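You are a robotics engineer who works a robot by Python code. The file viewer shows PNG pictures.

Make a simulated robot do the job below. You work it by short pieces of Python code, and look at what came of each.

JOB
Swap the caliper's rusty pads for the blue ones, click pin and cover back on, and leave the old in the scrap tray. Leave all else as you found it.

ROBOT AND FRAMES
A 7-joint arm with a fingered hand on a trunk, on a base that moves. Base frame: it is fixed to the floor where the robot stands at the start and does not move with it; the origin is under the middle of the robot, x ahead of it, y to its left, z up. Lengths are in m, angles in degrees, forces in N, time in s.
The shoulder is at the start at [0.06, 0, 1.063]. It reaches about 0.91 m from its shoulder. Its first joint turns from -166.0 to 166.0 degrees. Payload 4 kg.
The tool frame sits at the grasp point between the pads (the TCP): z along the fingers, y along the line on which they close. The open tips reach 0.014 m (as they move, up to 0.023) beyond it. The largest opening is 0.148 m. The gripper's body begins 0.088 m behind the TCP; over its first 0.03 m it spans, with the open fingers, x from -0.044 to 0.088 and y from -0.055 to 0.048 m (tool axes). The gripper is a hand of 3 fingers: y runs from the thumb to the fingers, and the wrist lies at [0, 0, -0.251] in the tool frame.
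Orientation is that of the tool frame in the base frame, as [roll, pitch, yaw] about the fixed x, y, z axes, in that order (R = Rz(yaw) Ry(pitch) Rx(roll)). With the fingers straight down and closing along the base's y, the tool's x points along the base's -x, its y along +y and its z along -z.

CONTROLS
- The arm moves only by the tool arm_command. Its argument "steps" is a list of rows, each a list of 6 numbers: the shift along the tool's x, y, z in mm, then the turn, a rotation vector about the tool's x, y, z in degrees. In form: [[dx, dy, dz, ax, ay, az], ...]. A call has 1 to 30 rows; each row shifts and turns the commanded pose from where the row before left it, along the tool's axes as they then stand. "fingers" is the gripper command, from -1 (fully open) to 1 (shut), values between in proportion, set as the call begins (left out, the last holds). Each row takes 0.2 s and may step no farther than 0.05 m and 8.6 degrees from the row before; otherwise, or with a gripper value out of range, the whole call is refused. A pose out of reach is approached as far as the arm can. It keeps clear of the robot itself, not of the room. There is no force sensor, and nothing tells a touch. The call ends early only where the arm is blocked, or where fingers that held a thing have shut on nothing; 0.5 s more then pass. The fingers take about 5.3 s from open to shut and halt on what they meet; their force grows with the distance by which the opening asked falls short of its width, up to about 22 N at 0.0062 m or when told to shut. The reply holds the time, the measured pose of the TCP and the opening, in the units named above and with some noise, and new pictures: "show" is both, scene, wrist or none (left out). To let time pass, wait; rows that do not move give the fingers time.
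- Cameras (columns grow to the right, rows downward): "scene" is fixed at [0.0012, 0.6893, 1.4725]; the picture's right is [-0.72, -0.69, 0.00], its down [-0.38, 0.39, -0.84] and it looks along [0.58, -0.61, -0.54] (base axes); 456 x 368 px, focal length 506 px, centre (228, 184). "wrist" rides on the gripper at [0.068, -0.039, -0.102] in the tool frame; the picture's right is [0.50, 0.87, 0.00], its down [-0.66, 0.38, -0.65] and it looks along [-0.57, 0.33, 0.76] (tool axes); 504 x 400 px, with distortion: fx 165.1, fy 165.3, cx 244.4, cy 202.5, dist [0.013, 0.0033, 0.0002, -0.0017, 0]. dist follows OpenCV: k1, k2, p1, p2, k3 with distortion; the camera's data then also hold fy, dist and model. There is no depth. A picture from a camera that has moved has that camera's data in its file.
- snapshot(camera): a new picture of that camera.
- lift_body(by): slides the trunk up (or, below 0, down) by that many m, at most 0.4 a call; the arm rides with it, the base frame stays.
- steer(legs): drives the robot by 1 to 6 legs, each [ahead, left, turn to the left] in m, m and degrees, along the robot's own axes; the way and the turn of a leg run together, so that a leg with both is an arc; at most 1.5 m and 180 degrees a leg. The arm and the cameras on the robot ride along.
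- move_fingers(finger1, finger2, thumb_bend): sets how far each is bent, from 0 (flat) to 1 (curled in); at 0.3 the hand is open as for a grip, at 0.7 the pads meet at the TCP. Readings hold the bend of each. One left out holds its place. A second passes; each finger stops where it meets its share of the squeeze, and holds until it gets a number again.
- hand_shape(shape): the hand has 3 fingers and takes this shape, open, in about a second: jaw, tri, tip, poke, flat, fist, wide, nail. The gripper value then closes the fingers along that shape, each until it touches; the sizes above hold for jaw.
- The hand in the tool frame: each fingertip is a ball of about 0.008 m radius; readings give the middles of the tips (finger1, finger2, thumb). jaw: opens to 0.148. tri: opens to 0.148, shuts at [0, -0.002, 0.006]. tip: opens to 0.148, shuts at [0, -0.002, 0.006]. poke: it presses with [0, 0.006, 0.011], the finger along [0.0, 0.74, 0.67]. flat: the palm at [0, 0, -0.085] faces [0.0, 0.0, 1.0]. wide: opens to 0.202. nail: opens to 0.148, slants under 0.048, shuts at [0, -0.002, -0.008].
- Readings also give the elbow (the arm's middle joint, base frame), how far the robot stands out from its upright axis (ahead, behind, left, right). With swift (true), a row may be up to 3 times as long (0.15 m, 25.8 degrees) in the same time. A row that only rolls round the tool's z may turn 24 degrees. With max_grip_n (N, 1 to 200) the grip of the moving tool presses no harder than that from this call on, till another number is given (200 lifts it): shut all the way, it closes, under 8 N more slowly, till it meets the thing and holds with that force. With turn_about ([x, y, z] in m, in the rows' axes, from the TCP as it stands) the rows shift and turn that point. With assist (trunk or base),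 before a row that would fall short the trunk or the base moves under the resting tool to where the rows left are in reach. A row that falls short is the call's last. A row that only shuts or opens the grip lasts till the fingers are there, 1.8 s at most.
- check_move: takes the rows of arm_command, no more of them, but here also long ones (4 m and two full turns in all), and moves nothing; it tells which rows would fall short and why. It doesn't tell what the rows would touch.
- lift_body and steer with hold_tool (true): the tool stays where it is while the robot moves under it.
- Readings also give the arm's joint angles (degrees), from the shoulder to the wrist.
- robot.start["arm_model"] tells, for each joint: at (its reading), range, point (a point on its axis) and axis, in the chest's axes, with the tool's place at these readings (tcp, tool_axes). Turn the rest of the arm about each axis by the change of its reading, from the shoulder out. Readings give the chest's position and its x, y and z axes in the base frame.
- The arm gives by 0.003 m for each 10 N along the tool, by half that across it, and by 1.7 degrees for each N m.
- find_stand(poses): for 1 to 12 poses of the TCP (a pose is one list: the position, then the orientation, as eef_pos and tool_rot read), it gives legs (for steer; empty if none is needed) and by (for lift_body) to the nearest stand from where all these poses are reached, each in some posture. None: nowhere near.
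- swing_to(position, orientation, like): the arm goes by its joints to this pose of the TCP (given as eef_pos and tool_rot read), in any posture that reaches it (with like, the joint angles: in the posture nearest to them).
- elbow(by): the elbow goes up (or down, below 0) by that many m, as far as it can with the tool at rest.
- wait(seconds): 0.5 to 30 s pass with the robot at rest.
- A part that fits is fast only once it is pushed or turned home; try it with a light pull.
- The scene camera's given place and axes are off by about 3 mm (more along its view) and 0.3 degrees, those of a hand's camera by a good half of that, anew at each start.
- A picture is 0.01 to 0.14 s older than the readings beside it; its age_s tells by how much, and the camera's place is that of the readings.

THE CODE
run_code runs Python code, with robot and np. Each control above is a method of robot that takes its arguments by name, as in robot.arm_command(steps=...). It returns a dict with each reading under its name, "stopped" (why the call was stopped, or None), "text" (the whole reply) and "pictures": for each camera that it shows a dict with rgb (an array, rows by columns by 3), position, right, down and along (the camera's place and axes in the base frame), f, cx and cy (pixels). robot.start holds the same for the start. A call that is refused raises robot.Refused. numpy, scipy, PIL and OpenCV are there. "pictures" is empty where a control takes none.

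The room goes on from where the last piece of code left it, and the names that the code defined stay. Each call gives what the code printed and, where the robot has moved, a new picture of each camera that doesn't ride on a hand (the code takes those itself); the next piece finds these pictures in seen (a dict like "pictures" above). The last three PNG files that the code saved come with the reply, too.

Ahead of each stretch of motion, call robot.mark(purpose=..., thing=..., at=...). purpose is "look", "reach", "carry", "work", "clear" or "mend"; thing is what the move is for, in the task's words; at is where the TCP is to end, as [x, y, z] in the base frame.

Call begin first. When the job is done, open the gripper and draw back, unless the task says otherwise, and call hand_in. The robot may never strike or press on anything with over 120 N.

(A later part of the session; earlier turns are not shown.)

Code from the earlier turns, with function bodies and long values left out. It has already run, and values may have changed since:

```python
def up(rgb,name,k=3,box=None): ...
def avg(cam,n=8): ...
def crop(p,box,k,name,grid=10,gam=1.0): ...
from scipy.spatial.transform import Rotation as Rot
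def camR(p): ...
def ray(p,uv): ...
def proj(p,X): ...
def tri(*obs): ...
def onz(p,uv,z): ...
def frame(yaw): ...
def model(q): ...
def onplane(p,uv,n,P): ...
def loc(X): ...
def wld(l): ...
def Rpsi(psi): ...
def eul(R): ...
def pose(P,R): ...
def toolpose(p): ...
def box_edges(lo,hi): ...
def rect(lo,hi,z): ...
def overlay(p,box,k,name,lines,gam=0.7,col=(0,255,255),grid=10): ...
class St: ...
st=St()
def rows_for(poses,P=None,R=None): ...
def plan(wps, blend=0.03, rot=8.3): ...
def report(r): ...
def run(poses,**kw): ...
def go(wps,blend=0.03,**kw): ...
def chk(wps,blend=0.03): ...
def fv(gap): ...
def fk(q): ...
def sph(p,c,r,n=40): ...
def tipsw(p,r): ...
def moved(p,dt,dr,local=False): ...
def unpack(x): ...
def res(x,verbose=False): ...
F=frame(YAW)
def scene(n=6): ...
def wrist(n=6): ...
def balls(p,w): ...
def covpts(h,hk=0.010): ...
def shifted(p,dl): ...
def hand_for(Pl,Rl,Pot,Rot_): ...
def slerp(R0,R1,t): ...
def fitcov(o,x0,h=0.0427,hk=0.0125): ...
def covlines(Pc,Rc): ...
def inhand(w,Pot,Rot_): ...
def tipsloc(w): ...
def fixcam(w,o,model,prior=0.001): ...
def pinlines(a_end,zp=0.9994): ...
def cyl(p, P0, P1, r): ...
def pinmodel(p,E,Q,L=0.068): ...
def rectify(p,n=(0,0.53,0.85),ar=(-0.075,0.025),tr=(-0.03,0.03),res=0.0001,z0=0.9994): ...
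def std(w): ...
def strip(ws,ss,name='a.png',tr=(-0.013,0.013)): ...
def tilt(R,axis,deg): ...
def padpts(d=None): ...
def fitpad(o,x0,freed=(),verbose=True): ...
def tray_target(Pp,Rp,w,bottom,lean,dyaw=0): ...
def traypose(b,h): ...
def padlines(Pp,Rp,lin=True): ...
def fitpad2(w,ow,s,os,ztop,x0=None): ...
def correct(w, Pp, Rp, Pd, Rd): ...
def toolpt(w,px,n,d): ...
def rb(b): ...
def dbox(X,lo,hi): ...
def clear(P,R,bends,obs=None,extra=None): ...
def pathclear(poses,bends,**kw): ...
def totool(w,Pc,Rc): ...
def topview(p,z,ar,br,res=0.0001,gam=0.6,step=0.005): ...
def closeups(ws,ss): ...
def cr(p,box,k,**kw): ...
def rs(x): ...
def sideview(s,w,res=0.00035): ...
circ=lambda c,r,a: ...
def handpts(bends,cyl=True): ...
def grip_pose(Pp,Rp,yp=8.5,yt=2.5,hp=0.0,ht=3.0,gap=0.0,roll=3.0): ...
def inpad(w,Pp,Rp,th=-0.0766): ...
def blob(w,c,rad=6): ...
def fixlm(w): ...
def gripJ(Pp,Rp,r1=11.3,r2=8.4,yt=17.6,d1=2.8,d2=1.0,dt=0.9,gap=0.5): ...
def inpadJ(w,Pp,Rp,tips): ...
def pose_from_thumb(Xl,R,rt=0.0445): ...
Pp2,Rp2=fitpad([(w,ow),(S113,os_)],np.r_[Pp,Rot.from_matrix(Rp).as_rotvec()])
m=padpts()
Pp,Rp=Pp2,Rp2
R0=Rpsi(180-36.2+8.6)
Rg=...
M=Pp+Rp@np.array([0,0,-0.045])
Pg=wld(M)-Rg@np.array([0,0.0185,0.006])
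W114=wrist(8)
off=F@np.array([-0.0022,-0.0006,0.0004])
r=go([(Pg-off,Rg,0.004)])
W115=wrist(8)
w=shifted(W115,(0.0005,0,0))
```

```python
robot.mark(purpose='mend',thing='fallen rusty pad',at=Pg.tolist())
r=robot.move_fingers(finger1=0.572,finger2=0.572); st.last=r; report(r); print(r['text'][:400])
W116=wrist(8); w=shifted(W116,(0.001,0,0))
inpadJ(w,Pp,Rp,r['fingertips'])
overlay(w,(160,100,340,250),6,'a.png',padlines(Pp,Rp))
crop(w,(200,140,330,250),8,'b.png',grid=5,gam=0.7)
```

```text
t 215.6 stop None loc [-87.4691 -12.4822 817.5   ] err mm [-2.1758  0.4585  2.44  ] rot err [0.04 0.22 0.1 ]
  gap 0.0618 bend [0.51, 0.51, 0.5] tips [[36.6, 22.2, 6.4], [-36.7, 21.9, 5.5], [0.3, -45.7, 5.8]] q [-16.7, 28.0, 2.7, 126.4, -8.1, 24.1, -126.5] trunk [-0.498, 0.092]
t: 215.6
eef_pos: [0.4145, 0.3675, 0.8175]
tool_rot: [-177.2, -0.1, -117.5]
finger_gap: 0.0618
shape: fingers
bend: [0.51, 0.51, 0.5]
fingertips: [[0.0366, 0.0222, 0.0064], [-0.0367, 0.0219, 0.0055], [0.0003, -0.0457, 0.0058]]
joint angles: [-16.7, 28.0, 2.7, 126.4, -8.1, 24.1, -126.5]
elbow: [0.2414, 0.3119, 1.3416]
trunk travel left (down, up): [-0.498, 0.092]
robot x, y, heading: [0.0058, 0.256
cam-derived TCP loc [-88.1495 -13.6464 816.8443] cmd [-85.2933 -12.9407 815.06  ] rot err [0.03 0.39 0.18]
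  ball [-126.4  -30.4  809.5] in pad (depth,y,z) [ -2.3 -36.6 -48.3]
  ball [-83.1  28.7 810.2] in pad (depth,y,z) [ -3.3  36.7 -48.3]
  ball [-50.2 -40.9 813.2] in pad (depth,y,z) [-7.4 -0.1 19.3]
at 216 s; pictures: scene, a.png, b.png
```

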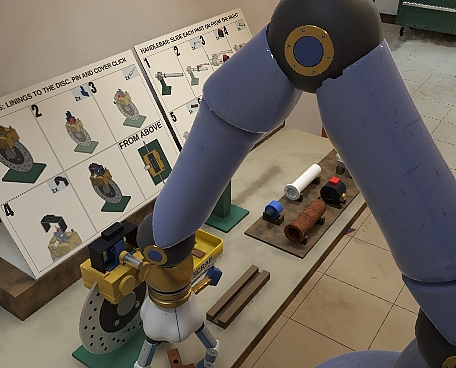

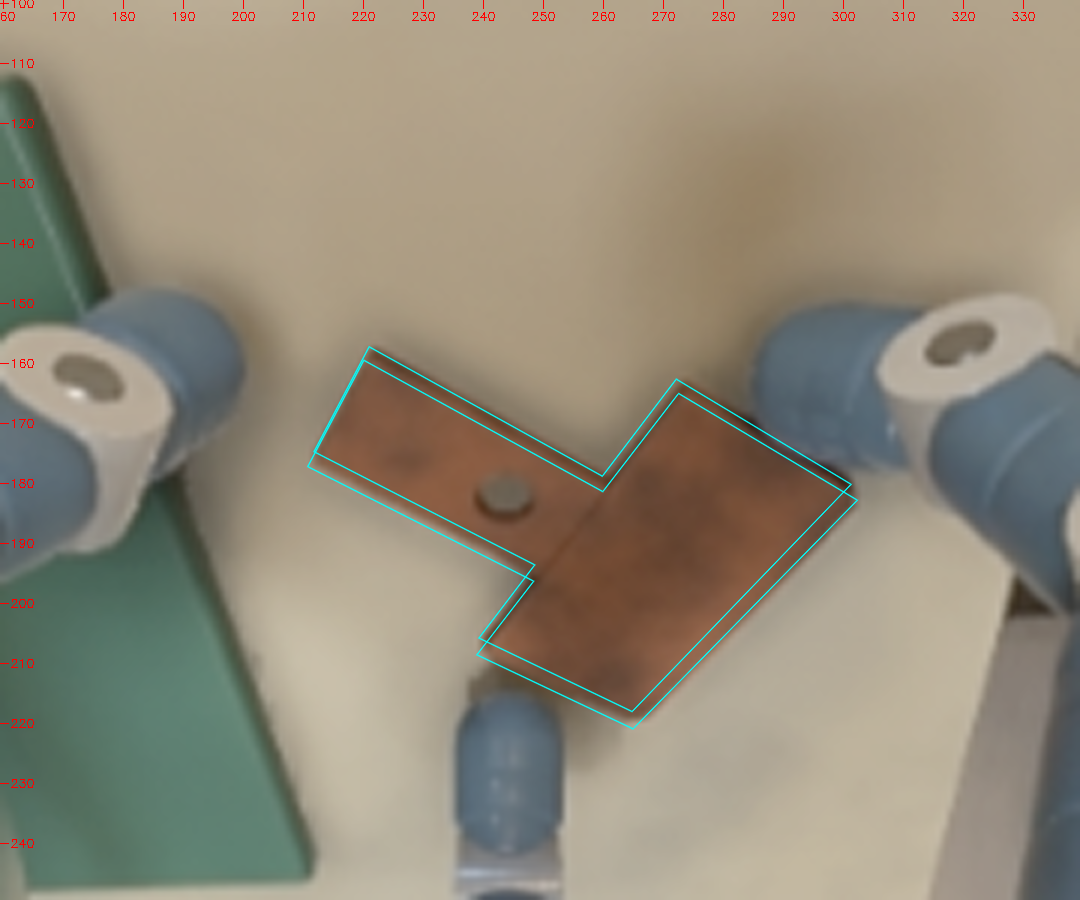

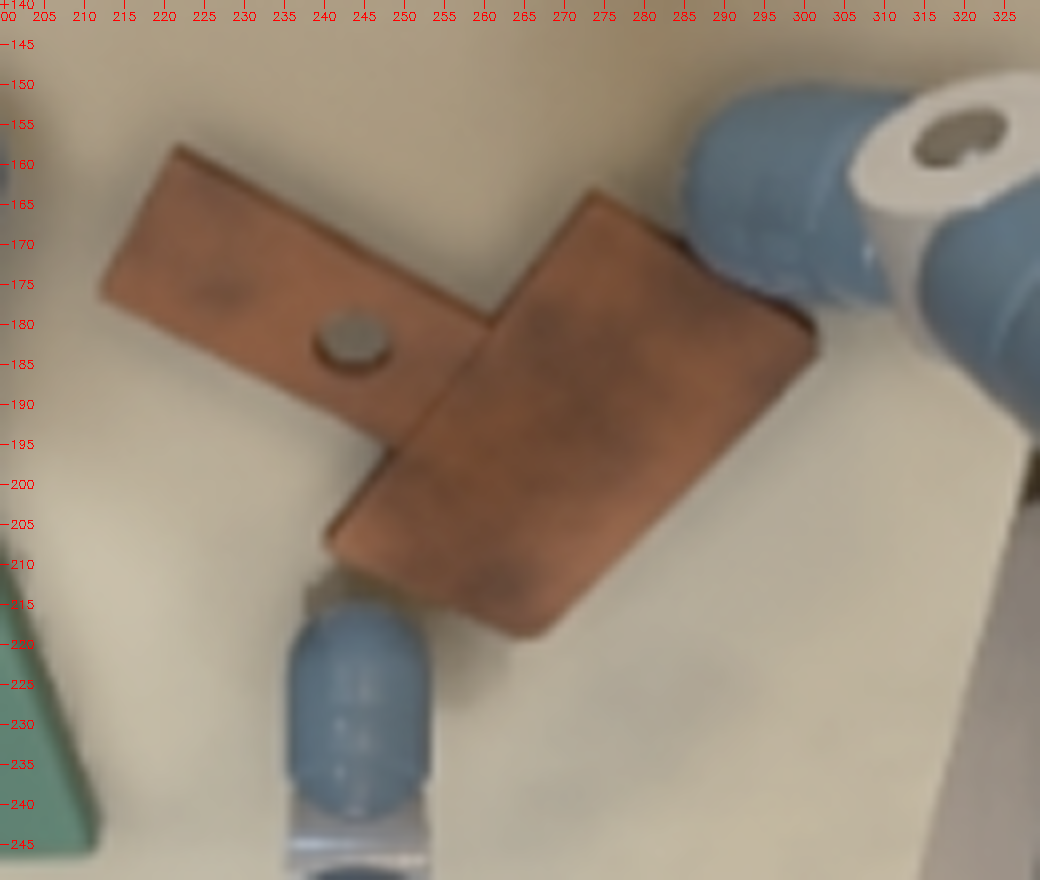

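```python
P1=st.P+np.array([0,0,0.0012])
robot.mark(purpose='mend',thing='fallen rusty pad',at=P1.tolist())
r=run([(P1,Rg)]*4,max_grip_n=12)
W117=wrist(8); w=shifted(W117,(0.001,0,0))
inpadJ(w,Pp,Rp,r['fingertips'])
overlay(w,(160,100,340,250),6,'a.png',padlines(Pp,Rp))
crop(w,(200,140,330,250),8,'b.png',grid=5,gam=0.7)
```

```text
t 216.9 stop None loc [-87.499  -12.6799 816.7   ] err mm [-2.2057  0.2608  0.44  ] rot err [-0.04  0.28  0.1 ]
  gap 0.0607 bend [0.52, 0.52, 0.5] tips [[34.2, 23.1, 6.0], [-35.5, 22.0, 5.2], [0.3, -45.7, 5.8]] q [-16.9, 27.9, 2.6, 126.5, -8.1, 24.0, -126.4] trunk [-0.498, 0.092]
cam-derived TCP loc [-86.8588 -12.3163 818.5078] cmd [-85.2933 -12.9407 816.26  ] rot err [-0.11  0.17  0.22]
  ball [-124.4  -26.6  811.4] in pad (depth,y,z) [ -4.2 -32.4 -49. ]
  ball [-82.6  29.1 812.1] in pad (depth,y,z) [ -5.2  37.3 -48.2]
  ball [-48.9 -39.6 815.1] in pad (depth,y,z) [-9.3  1.8 19.5]
at 217 s; pictures: scene, a.png, b.png
```

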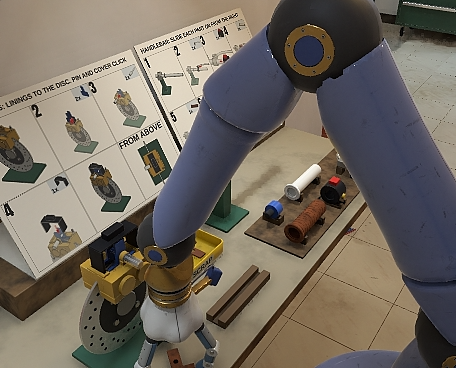

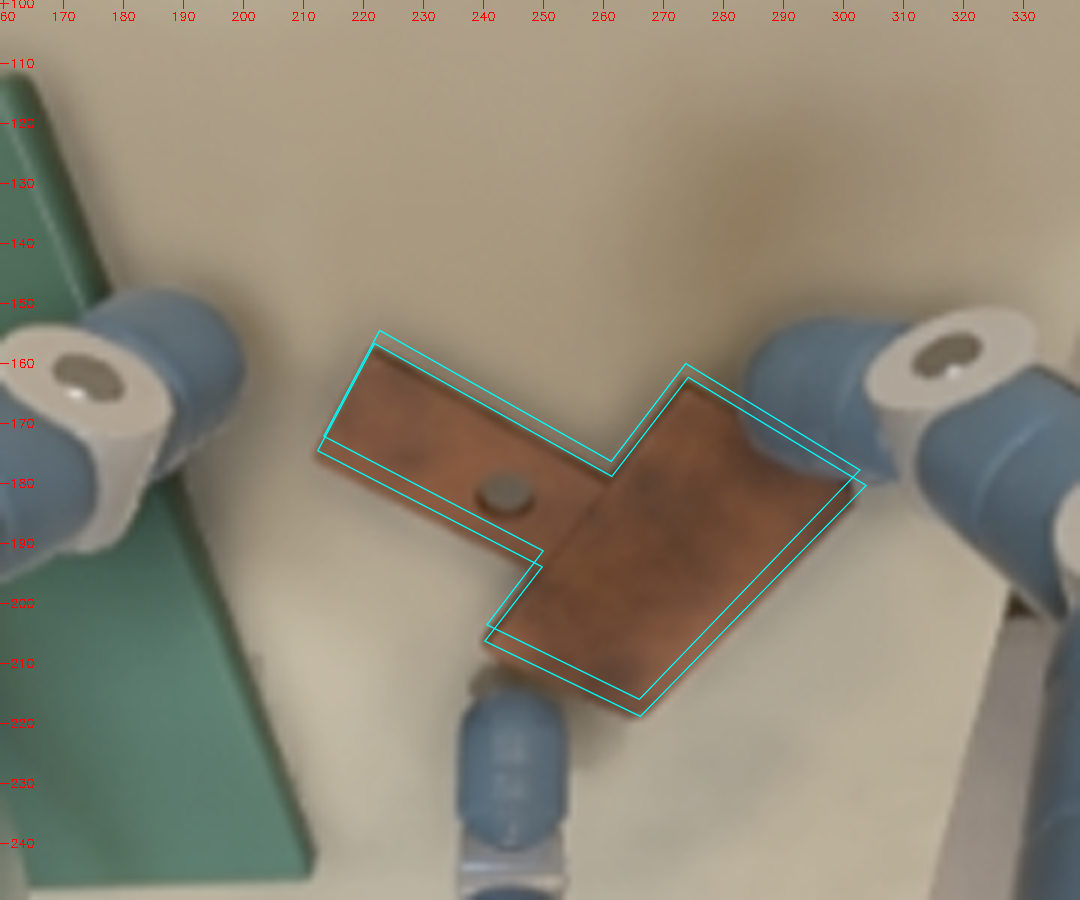

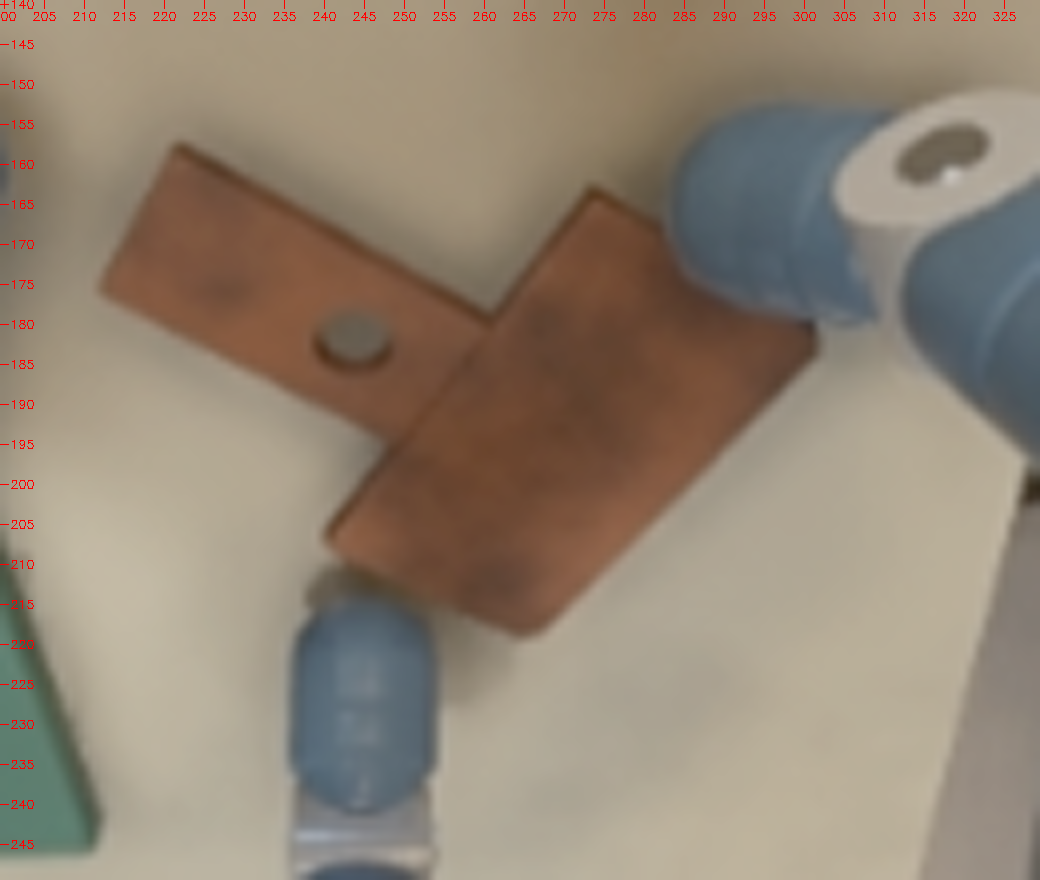

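```python
r=robot.move_fingers(finger1=0.574,finger2=0.574); st.last=r; report(r)
W118=wrist(8); w=shifted(W118,(0.001,0,0))
inpadJ(w,Pp,Rp,r['fingertips'])
crop(w,(200,140,330,250),8,'b.png',grid=5,gam=0.7)
```

```text
t 217.9 stop None loc [-87.6577 -13.0605 816.3   ] err mm [-2.3644 -0.1198  0.04  ] rot err [-0.12  0.34  0.1 ]
  gap 0.0532 bend [0.56, 0.54, 0.5] tips [[29.1, 17.0, 6.3], [-33.5, 17.2, 5.9], [0.3, -45.7, 5.8]] q [-16.8, 27.9, 2.6, 126.4, -8.2, 24.1, -126.5] trunk [-0.498, 0.092]
cam-derived TCP loc [-88.0622 -13.5954 817.2014] cmd [-85.2933 -12.9407 816.26  ] rot err [-0.17  0.3   0.2 ]
  ball [-117.7  -27.4  810.2] in pad (depth,y,z) [ -3.1 -29.  -43.1]
  ball [-81.1  23.4 810.3] in pad (depth,y,z) [ -3.4  33.6 -43.5]
  ball [-50.1 -40.8 813.7] in pad (depth,y,z) [-7.9  0.  19.3]
at 218 s; pictures: scene, b.png
```

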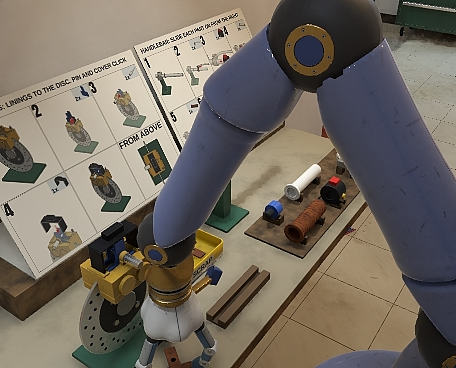

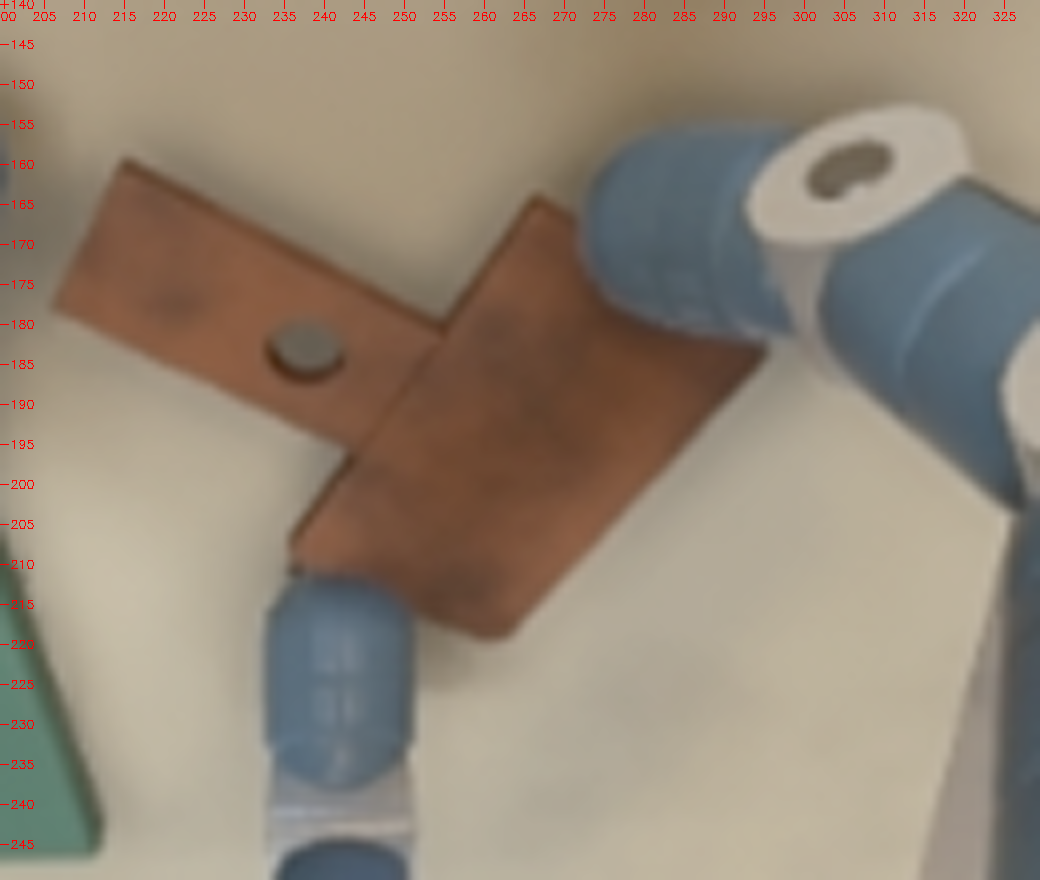

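```python
P1=st.P+np.array([0,0,0.012])
robot.mark(purpose='carry',thing='fallen rusty pad',at=P1.tolist())
r=go([(P1,Rg,0.003)])
W119=wrist(8); w=shifted(W119,(0.001,0,0))
crop(w,(200,140,330,250),8,'b.png',grid=5,gam=0.7)
crop(scene(4),(130,300,230,368),10,'c.png',gam=0.7)
```

```text
t 219.4 stop None loc [-86.4953 -12.7306 827.4   ] err mm [-1.202   0.2101 -0.86  ] rot err [-0.12  0.34  0.1 ]
  gap 0.052 bend [0.59, 0.54, 0.5] tips [[24.1, 17.0, 5.5], [-32.6, 15.8, 6.3], [0.3, -45.7, 5.8]] q [-16.4, 26.2, 3.0, 126.3, -8.1, 25.9, -126.6] trunk [-0.498, 0.092]
cam-derived TCP loc [-85.9623 -12.8212 828.2888] cmd [-85.2933 -12.9407 828.26  ] rot err [-0.2   0.19  0.16]
at 219 s; pictures: scene, b.png, c.png
```

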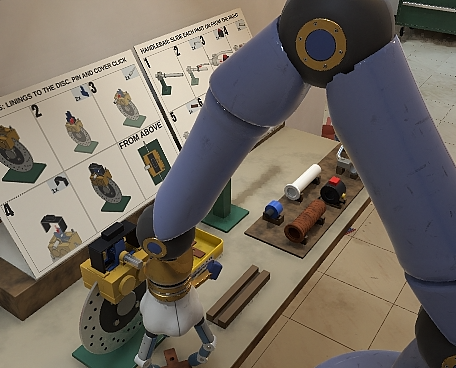

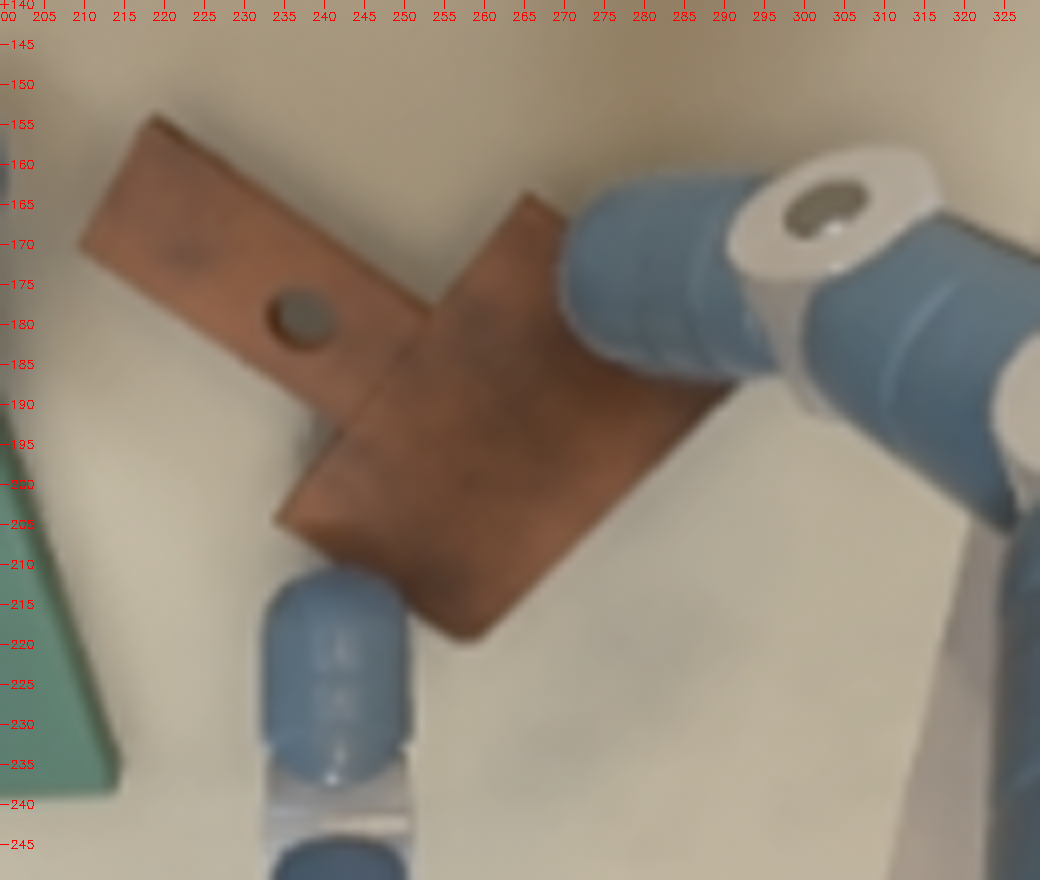

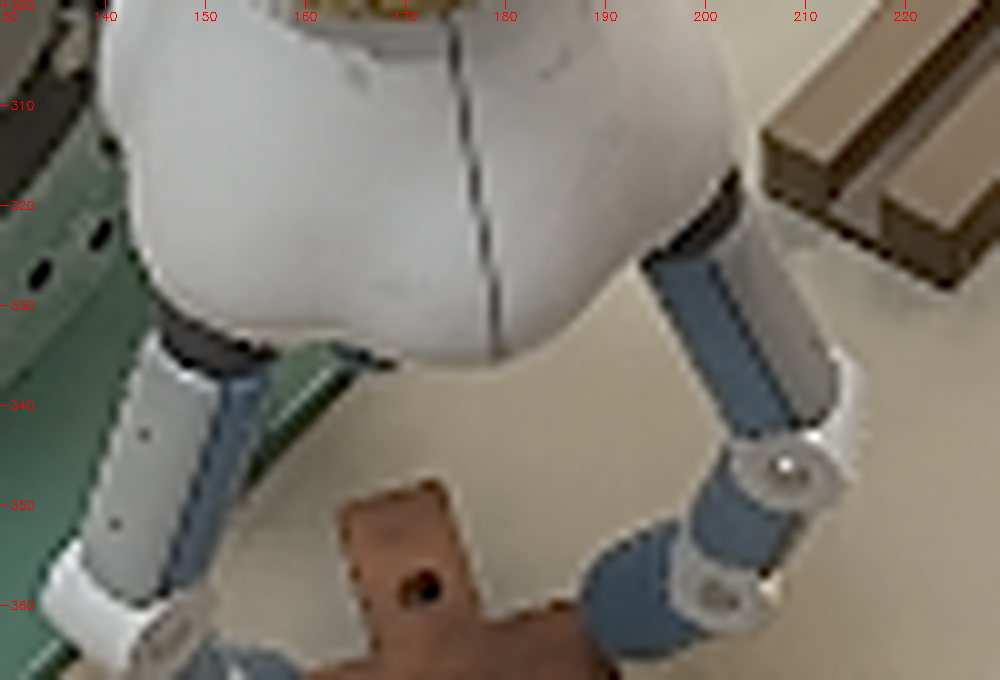

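```python
S119=scene(8)
ow=dict(tR=(217.5,154.7),tL=(209,170.2),rR=(253.3,179),rL=(242.7,192.7),TR=(265,163.7),TL=(233.5,204.7),BL=(258.3,221.5),hole=(237,179.3))
os_=dict(tL=(163.2,350.2),tR=(173.3,347.3),hole=(171.5,358.3),rR=(177.8,362.2),rL=(166.8,365))
w=shifted(W119,(0.0,0,0))
Pq,Rq=fitpad([(w,ow),(S119,os_)],np.r_[Pp,Rot.from_matrix(Rp).as_rotvec()])
for k in ('tL','tR','TL','TR','BL','BR'): print(k,((Pq+Rq@np.array(m[k]))*1000).round(1))
print('az',np.degrees(np.arctan2(Rq[1,2],Rq[0,2])),'slope',np.degrees(np.arcsin(Rq[2,2])),np.degrees(np.arcsin(Rq[2,1])))
inpadJ(w,Pq,Rq,r['fingertips'])
overlay(w,(200,140,330,250),8,'b.png',padlines(Pq,Rq)+balls(w,w))
# before the lift
ow8=dict(tR=(214.8,160.2),tL=(205.8,178),rR=(254.7,181.8),rL=(243.7,195.7),TR=(266.3,164.8),TL=(235.5,208.7),BL=(262,220.7),BR=(295.5,183.5),hole=(237.6,183.3))
w8=shifted(W118,(0.001,0,0))
P8,R8=fitpad([(w8,ow8)],np.r_[Pp,Rot.from_matrix(Rp).as_rotvec()])
for k in ('tL','tR','TL','TR','BL','BR'): print(k,((P8+R8@np.array(m[k]))*1000).round(1))
inpadJ(w8,P8,R8,W118['r']['fingertips'])
overlay(w8,(200,140,330,250),8,'a.png',padlines(P8,R8)+balls(w8,w8))
```

```text
pos [-59.9 -27.3 804.2] rot [ 31.9  98.4 -27.8] {} sd [0.1 0.2 0.3] [0.6 0.8 0.6]
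  res [-0.1 -0.3 -0.2  0.6 -0.2  0.2 -0.3  0.6 -0.1  0.1 -0.1  0.2 -0.3 -0.5 -0.  -0.1 -0.1  0.4  0.7  0.3  0.1  0.5  0.9 -0.3  0.6  0.1]
tL [-54.5 -20.2 804. ]
tR [-65.3 -34.5 804.4]
TL [-72.   14.6 810.9]
TR [-103.3  -26.9  812.2]
BL [-94.8  31.9 817. ]
BR [-126.1   -9.6  818.2]
az -37.30094450726253 slope -11.926702820860221 -1.3342793475284322
  ball [-113.7  -22.5  822. ] in pad (depth,y,z) [ -7.3 -28.9 -48.4]
  ball [-79.3  22.6 821. ] in pad (depth,y,z) [ -7.7  27.8 -48.2]
  ball [-49.  -40.1 824.9] in pad (depth,y,z) [-23.5  -4.1  11.8]
pos [-60.9 -27.7 803.9] rot [ 27.5  89.4 -27.5] {} sd [0.2 0.4 0.7] [0.5 0.8 0.5]
  res [-0.1  0.2  0.7 -0.2 -0.3 -0.2  0.2  0.6 -0.3  0.5 -0.3 -0.2 -0.7  0.1  0.9 -0.8 -0.2 -0. ]
tL [-55.8 -20.3 803.8]
tR [-66.1 -35.1 804. ]
TL [-75.3  14.  805. ]
TR [-105.   -28.6  805.7]
BL [-99.3  30.8 806.2]
BR [-129.   -11.9  806.9]
  ball [-117.7  -27.4  810.2] in pad (depth,y,z) [ -4.  -32.3 -46.9]
  ball [-81.1  23.4 810.3] in pad (depth,y,z) [ -4.9  30.3 -46. ]
  ball [-50.1 -40.8 813.7] in pad (depth,y,z) [-10.4  -4.7  16. ]
at 219 s; pictures: b.png, a.png
```

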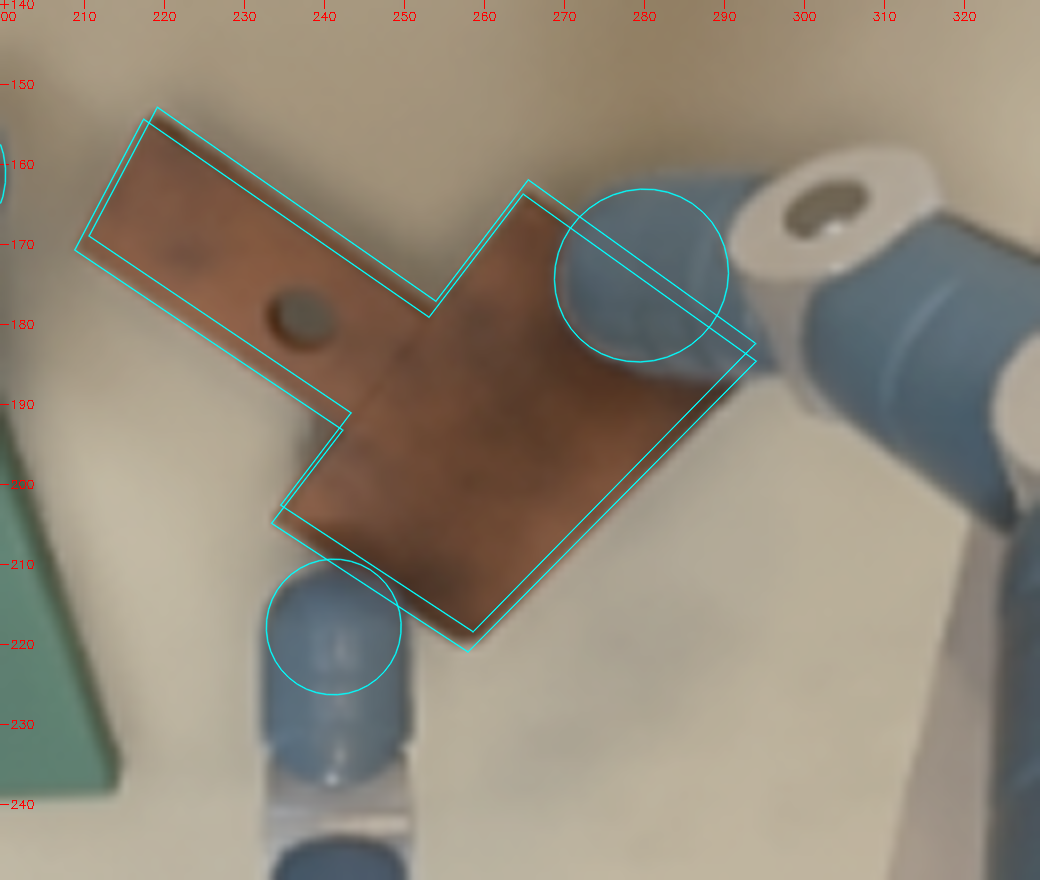

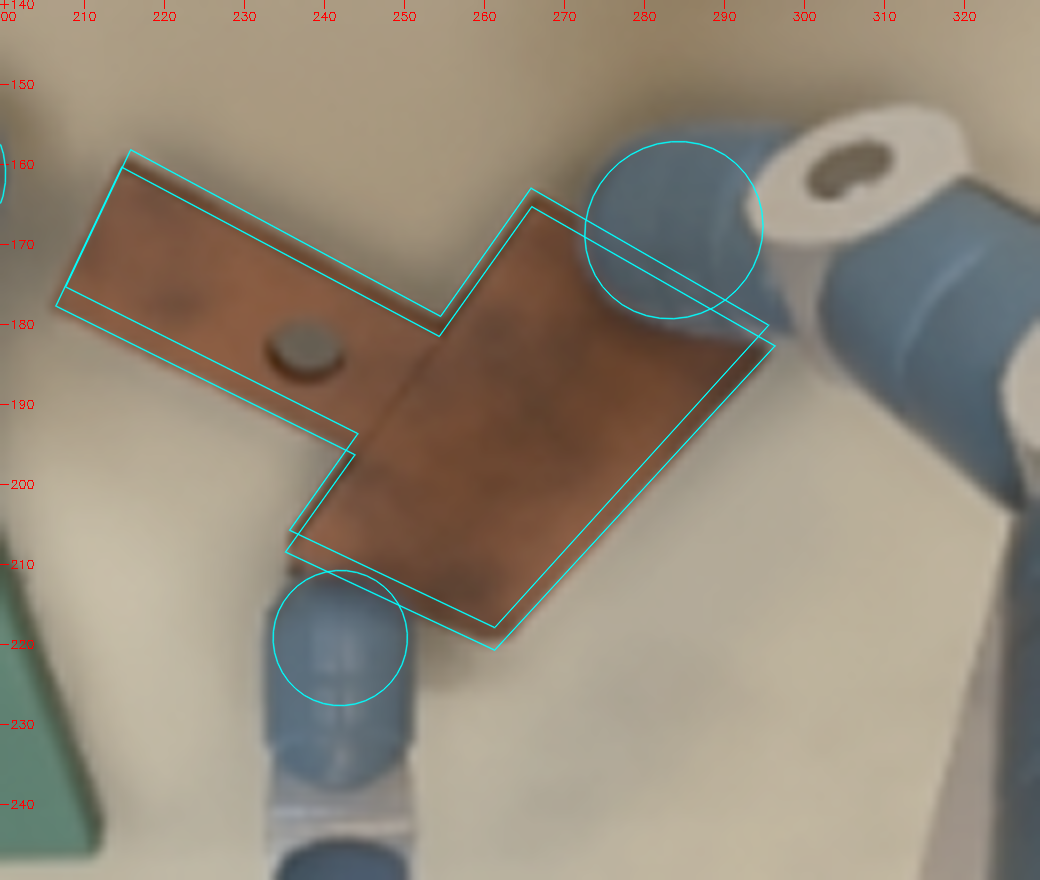

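```python
l=loc(st.P); P1=wld(l+np.array([0.0,-0.018,0.016]))
wps=[(P1,Rg,0.004)]
pathclear(plan(wps)[::2],(0.58,0.54,0.5))
robot.mark(purpose='carry',thing='fallen rusty pad',at=P1.tolist())
r=go(wps)
W120=wrist(8); S120=scene(8)
crop(W120,(190,130,330,250),8,'b.png',grid=5,gam=0.7)
crop(S120,(130,290,230,368),10,'c.png',gam=0.7,grid=5)
```

```text
[-85. -14. 829.] [('body', 9), ('green', 10), ('pin', 13)]
[-85. -19. 834.] [('body', 7), ('pin', 13), ('green', 15)]
[-85. -25. 839.] [('body', 7), ('pin', 14), ('green', 19)]
[-85. -30. 843.] [('body', 7), ('pin', 10), ('disc', 23)]
t 221.3 stop None loc [-86.332  -29.0384 843.6   ] err mm [-1.0387  1.9024 -0.66  ] rot err [-0.12  0.34  0.1 ]
  gap 0.052 bend [0.59, 0.54, 0.5] tips [[24.1, 17.0, 5.5], [-32.6, 15.8, 6.3], [0.3, -45.7, 5.8]] q [-13.3, 23.7, 3.7, 126.6, -7.6, 28.0, -129.6] trunk [-0.498, 0.092]
cam-derived TCP loc [-87.3203 -28.8289 844.3108] cmd [-85.2933 -30.9407 844.26  ] rot err [-0.12  0.14  0.24]
at 221 s; pictures: scene, b.png, c.png
```

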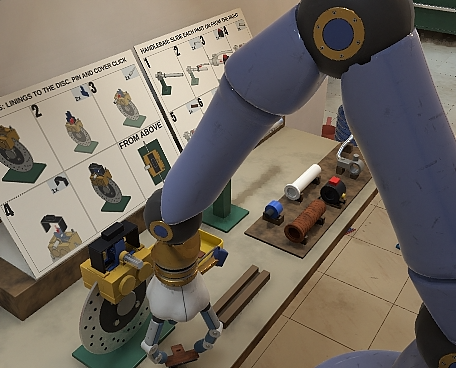

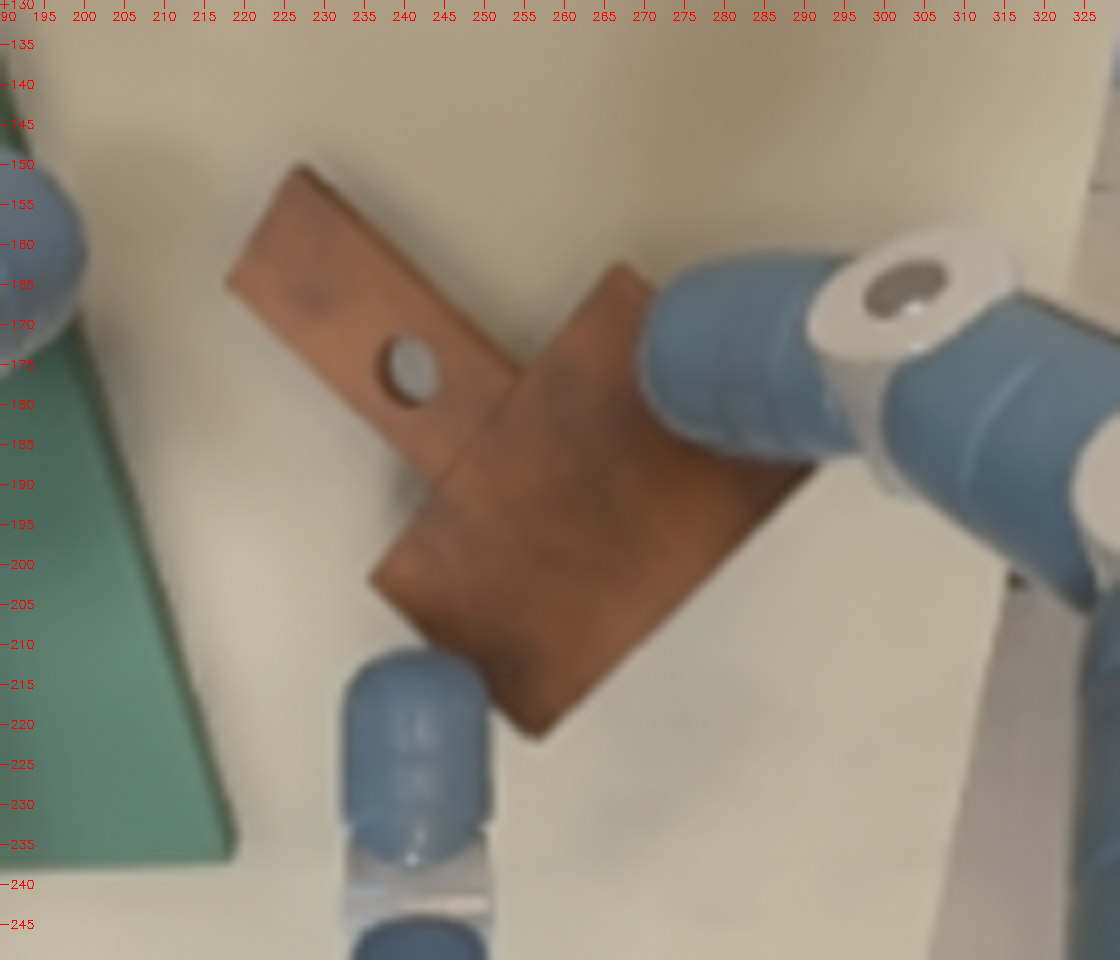

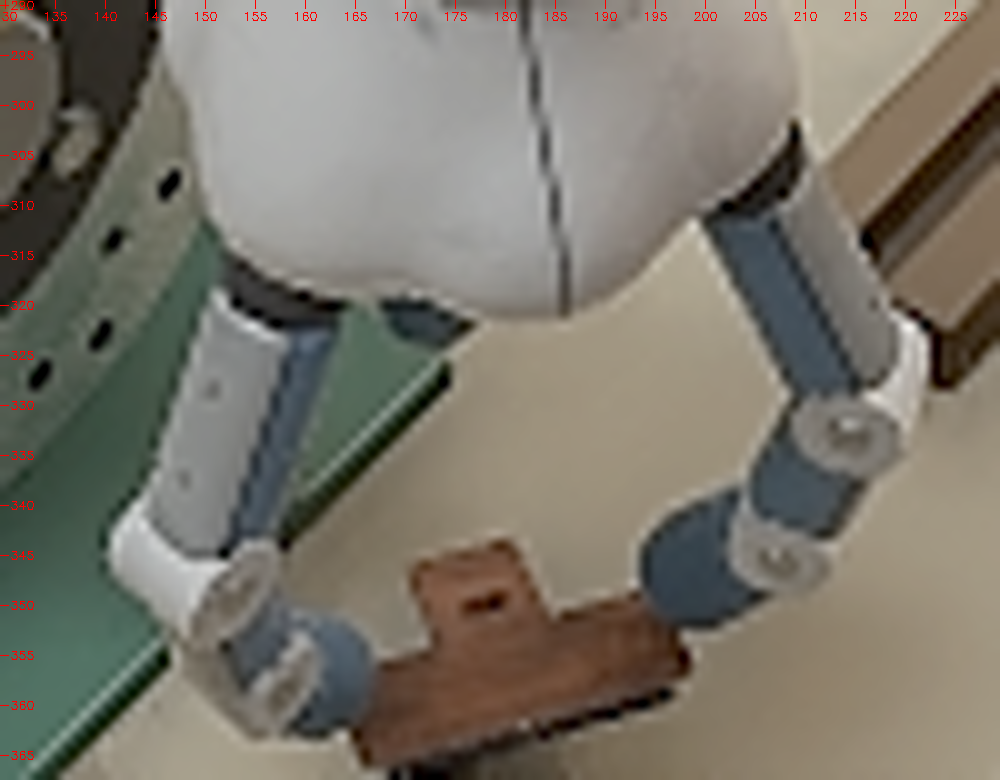

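```python
ow=dict(tR=(226,150.7),tL=(217.2,165),rR=(254.3,177),rL=(244,190),TR=(266.3,162.3),TL=(235.2,201.8),BL=(256.7,222.8),hole=(240.3,175.7))
os_=dict(tL=(170.2,345.8),tR=(180.3,343),hole=(177.9,349.7),rR=(184.7,351.3),rL=(173,354.3),BL=(166.5,365.2),BR=(198.8,355.3))
w2=shifted(W120,(0.001,0,0))
Pr,Rr=fitpad([(w2,ow),(S120,os_)],np.r_[Pq,Rot.from_matrix(Rq).as_rotvec()])
for k in ('tL','tR','TL','TR','BL','BR'): print(k,((Pr+Rr@np.array(m[k]))*1000).round(1))
print('az',np.degrees(np.arctan2(Rr[1,2],Rr[0,2])),'slope',np.degrees(np.arcsin(Rr[2,2])),np.degrees(np.arcsin(Rr[2,1])))
inpadJ(w2,Pr,Rr,r['fingertips'])
def intool(w,P,R): return w['R'].T@(wld(P)-w['P']), w['R'].T@F@R
a1,A1=intool(w,Pq,Rq); a2,A2=intool(w2,Pr,Rr)
for yy in (-0.0257,0.0257):
    s=np.linalg.lstsq((A1-A2)[:,[0,2]],a2-a1-(A1-A2)[:,1]*yy,rcond=None)[0]; p=np.array([s[0],yy,s[1]])
    print('pivot in pad',(p*1000).round(1),'in tool',((a2+A2@p)*1000).round(1))
overlay(w2,(200,140,330,250),8,'b.png',padlines(Pr,Rr)+balls(w2,w2))
overlay(S120,(145,330,215,368),16,'c.png',padlines(Pr,Rr)+balls(S120,w2))
```

```text
pos [-64.4 -40.3 805.1] rot [ 36.8 114.6 -24.7] {} sd [0.1 0.2 0.3] [0.5 0.5 0.5]
  res [-0.5 -0.4 -0.1  0.5  0.1  0.1 -0.1  0.7 -0.5 -0.1 -0.   0.2 -0.3 -0.3 -0.2  0.2  0.3  0.4  0.9  0.1  0.4  0.5  0.4 -0.   0.9  0.2 -0.6  0.   0.6
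  0. ]
tL [-59.  -33.2 804.8]
tR [-69.8 -47.5 805.5]
TL [-73.4  -0.2 821.3]
TR [-104.7  -41.8  823.2]
BL [-93.7  15.6 835.3]
BR [-124.9  -25.9  837.3]
az -38.11562747851125 slope -28.698097140281053 -2.179590727362643
  ball [-114.   -38.6  838. ] in pad (depth,y,z) [ -8.3 -29.6 -51. ]
  ball [-79.7   6.6 837.1] in pad (depth,y,z) [ -9.6  27.1 -51.3]
  ball [-49.3 -56.1 840.9] in pad (depth,y,z) [-41.6  -4.8   1.8]
pivot in pad [  1.1 -25.7 -53.2] in tool [20.4 23.8 12.5]
pivot in pad [  2.1  25.7 -55.9] in tool [-31.1  25.8  13.7]
at 221 s; pictures: b.png, c.png
```

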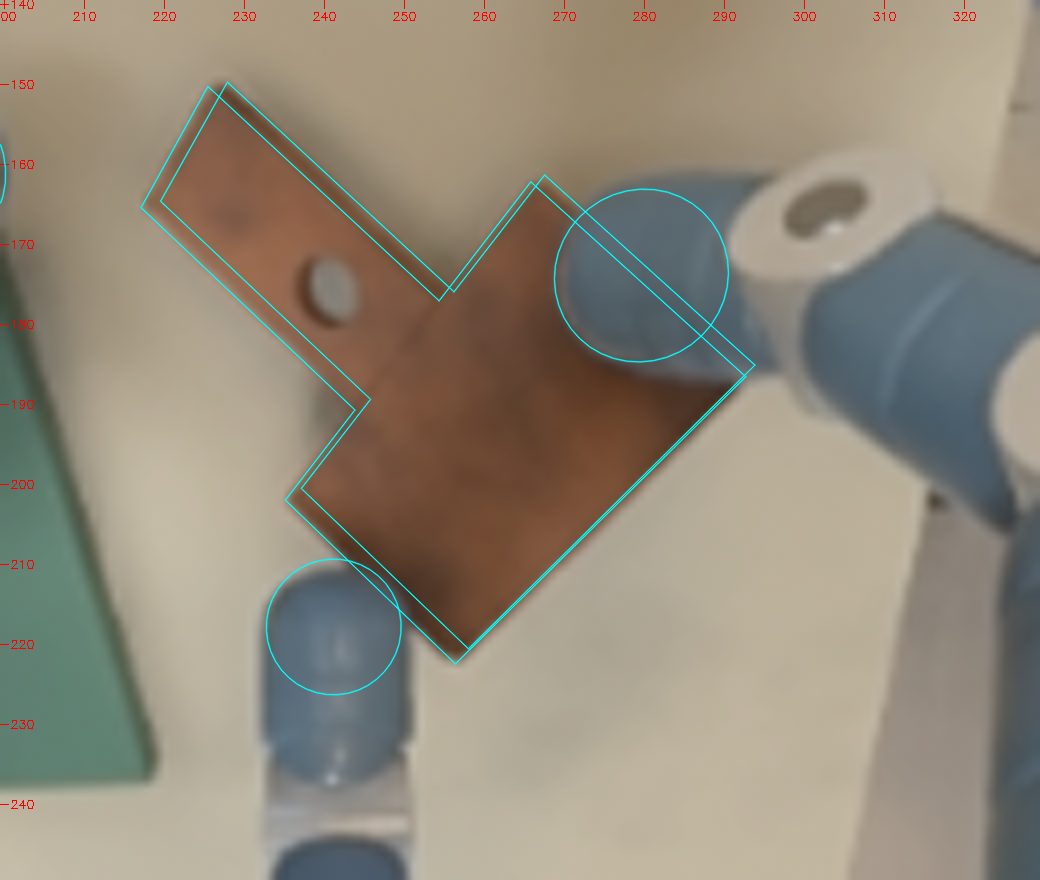

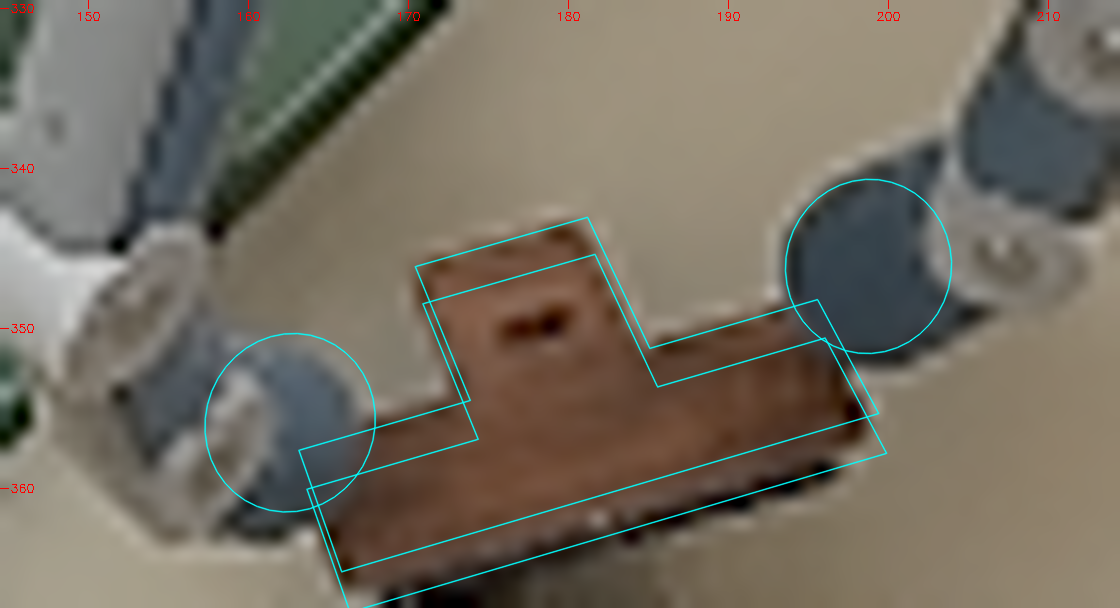

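```python
P1=wld(np.array([-0.086,-0.060,0.876]))
wps=[(P1,Rg,0.004)]
pathclear(plan(wps)[::2],(0.58,0.54,0.5))
robot.mark(purpose='carry',thing='fallen rusty pad',at=P1.tolist())
r=go(wps)
W121=wrist(8); S121=scene(8)
crop(W121,(190,120,330,250),8,'b.png',grid=5,gam=0.7)
crop(S121,(140,280,240,368),10,'c.png',gam=0.7,grid=5)
```

```text
[-85. -32. 846.] [('body', 6), ('pin', 8), ('disc', 23)]
[-85. -38. 851.] [('body', 6), ('pin', 8), ('disc', 23)]
[-86. -43. 857.] [('body', 6), ('pin', 9), ('disc', 23)]
[-86. -48. 863.] [('body', 6), ('pin', 12), ('disc', 23)]
[-86. -53. 869.] [('body', 7), ('pin', 15), ('disc', 24)]
[-86. -59. 875.] [('body', 10), ('pin', 19), ('disc', 26)]
t 224.0 stop None loc [-87.3931 -60.1293 876.5   ] err mm [-1.3931 -0.1293  0.5   ] rot err [-0.12  0.34  0.1 ]
  gap 0.052 bend [0.59, 0.54, 0.5] tips [[24.1, 17.0, 5.5], [-32.6, 15.8, 6.3], [0.3, -45.7, 5.8]] q [-7.5, 18.5, 4.6, 126.6, -6.2, 33.0, -135.9] trunk [-0.498, 0.092]
cam-derived TCP loc [-88.8768 -59.7947 876.9459] cmd [-86. -60. 876.] rot err [-0.07  0.24  0.19]
at 224 s; pictures: scene, b.png, c.png
```

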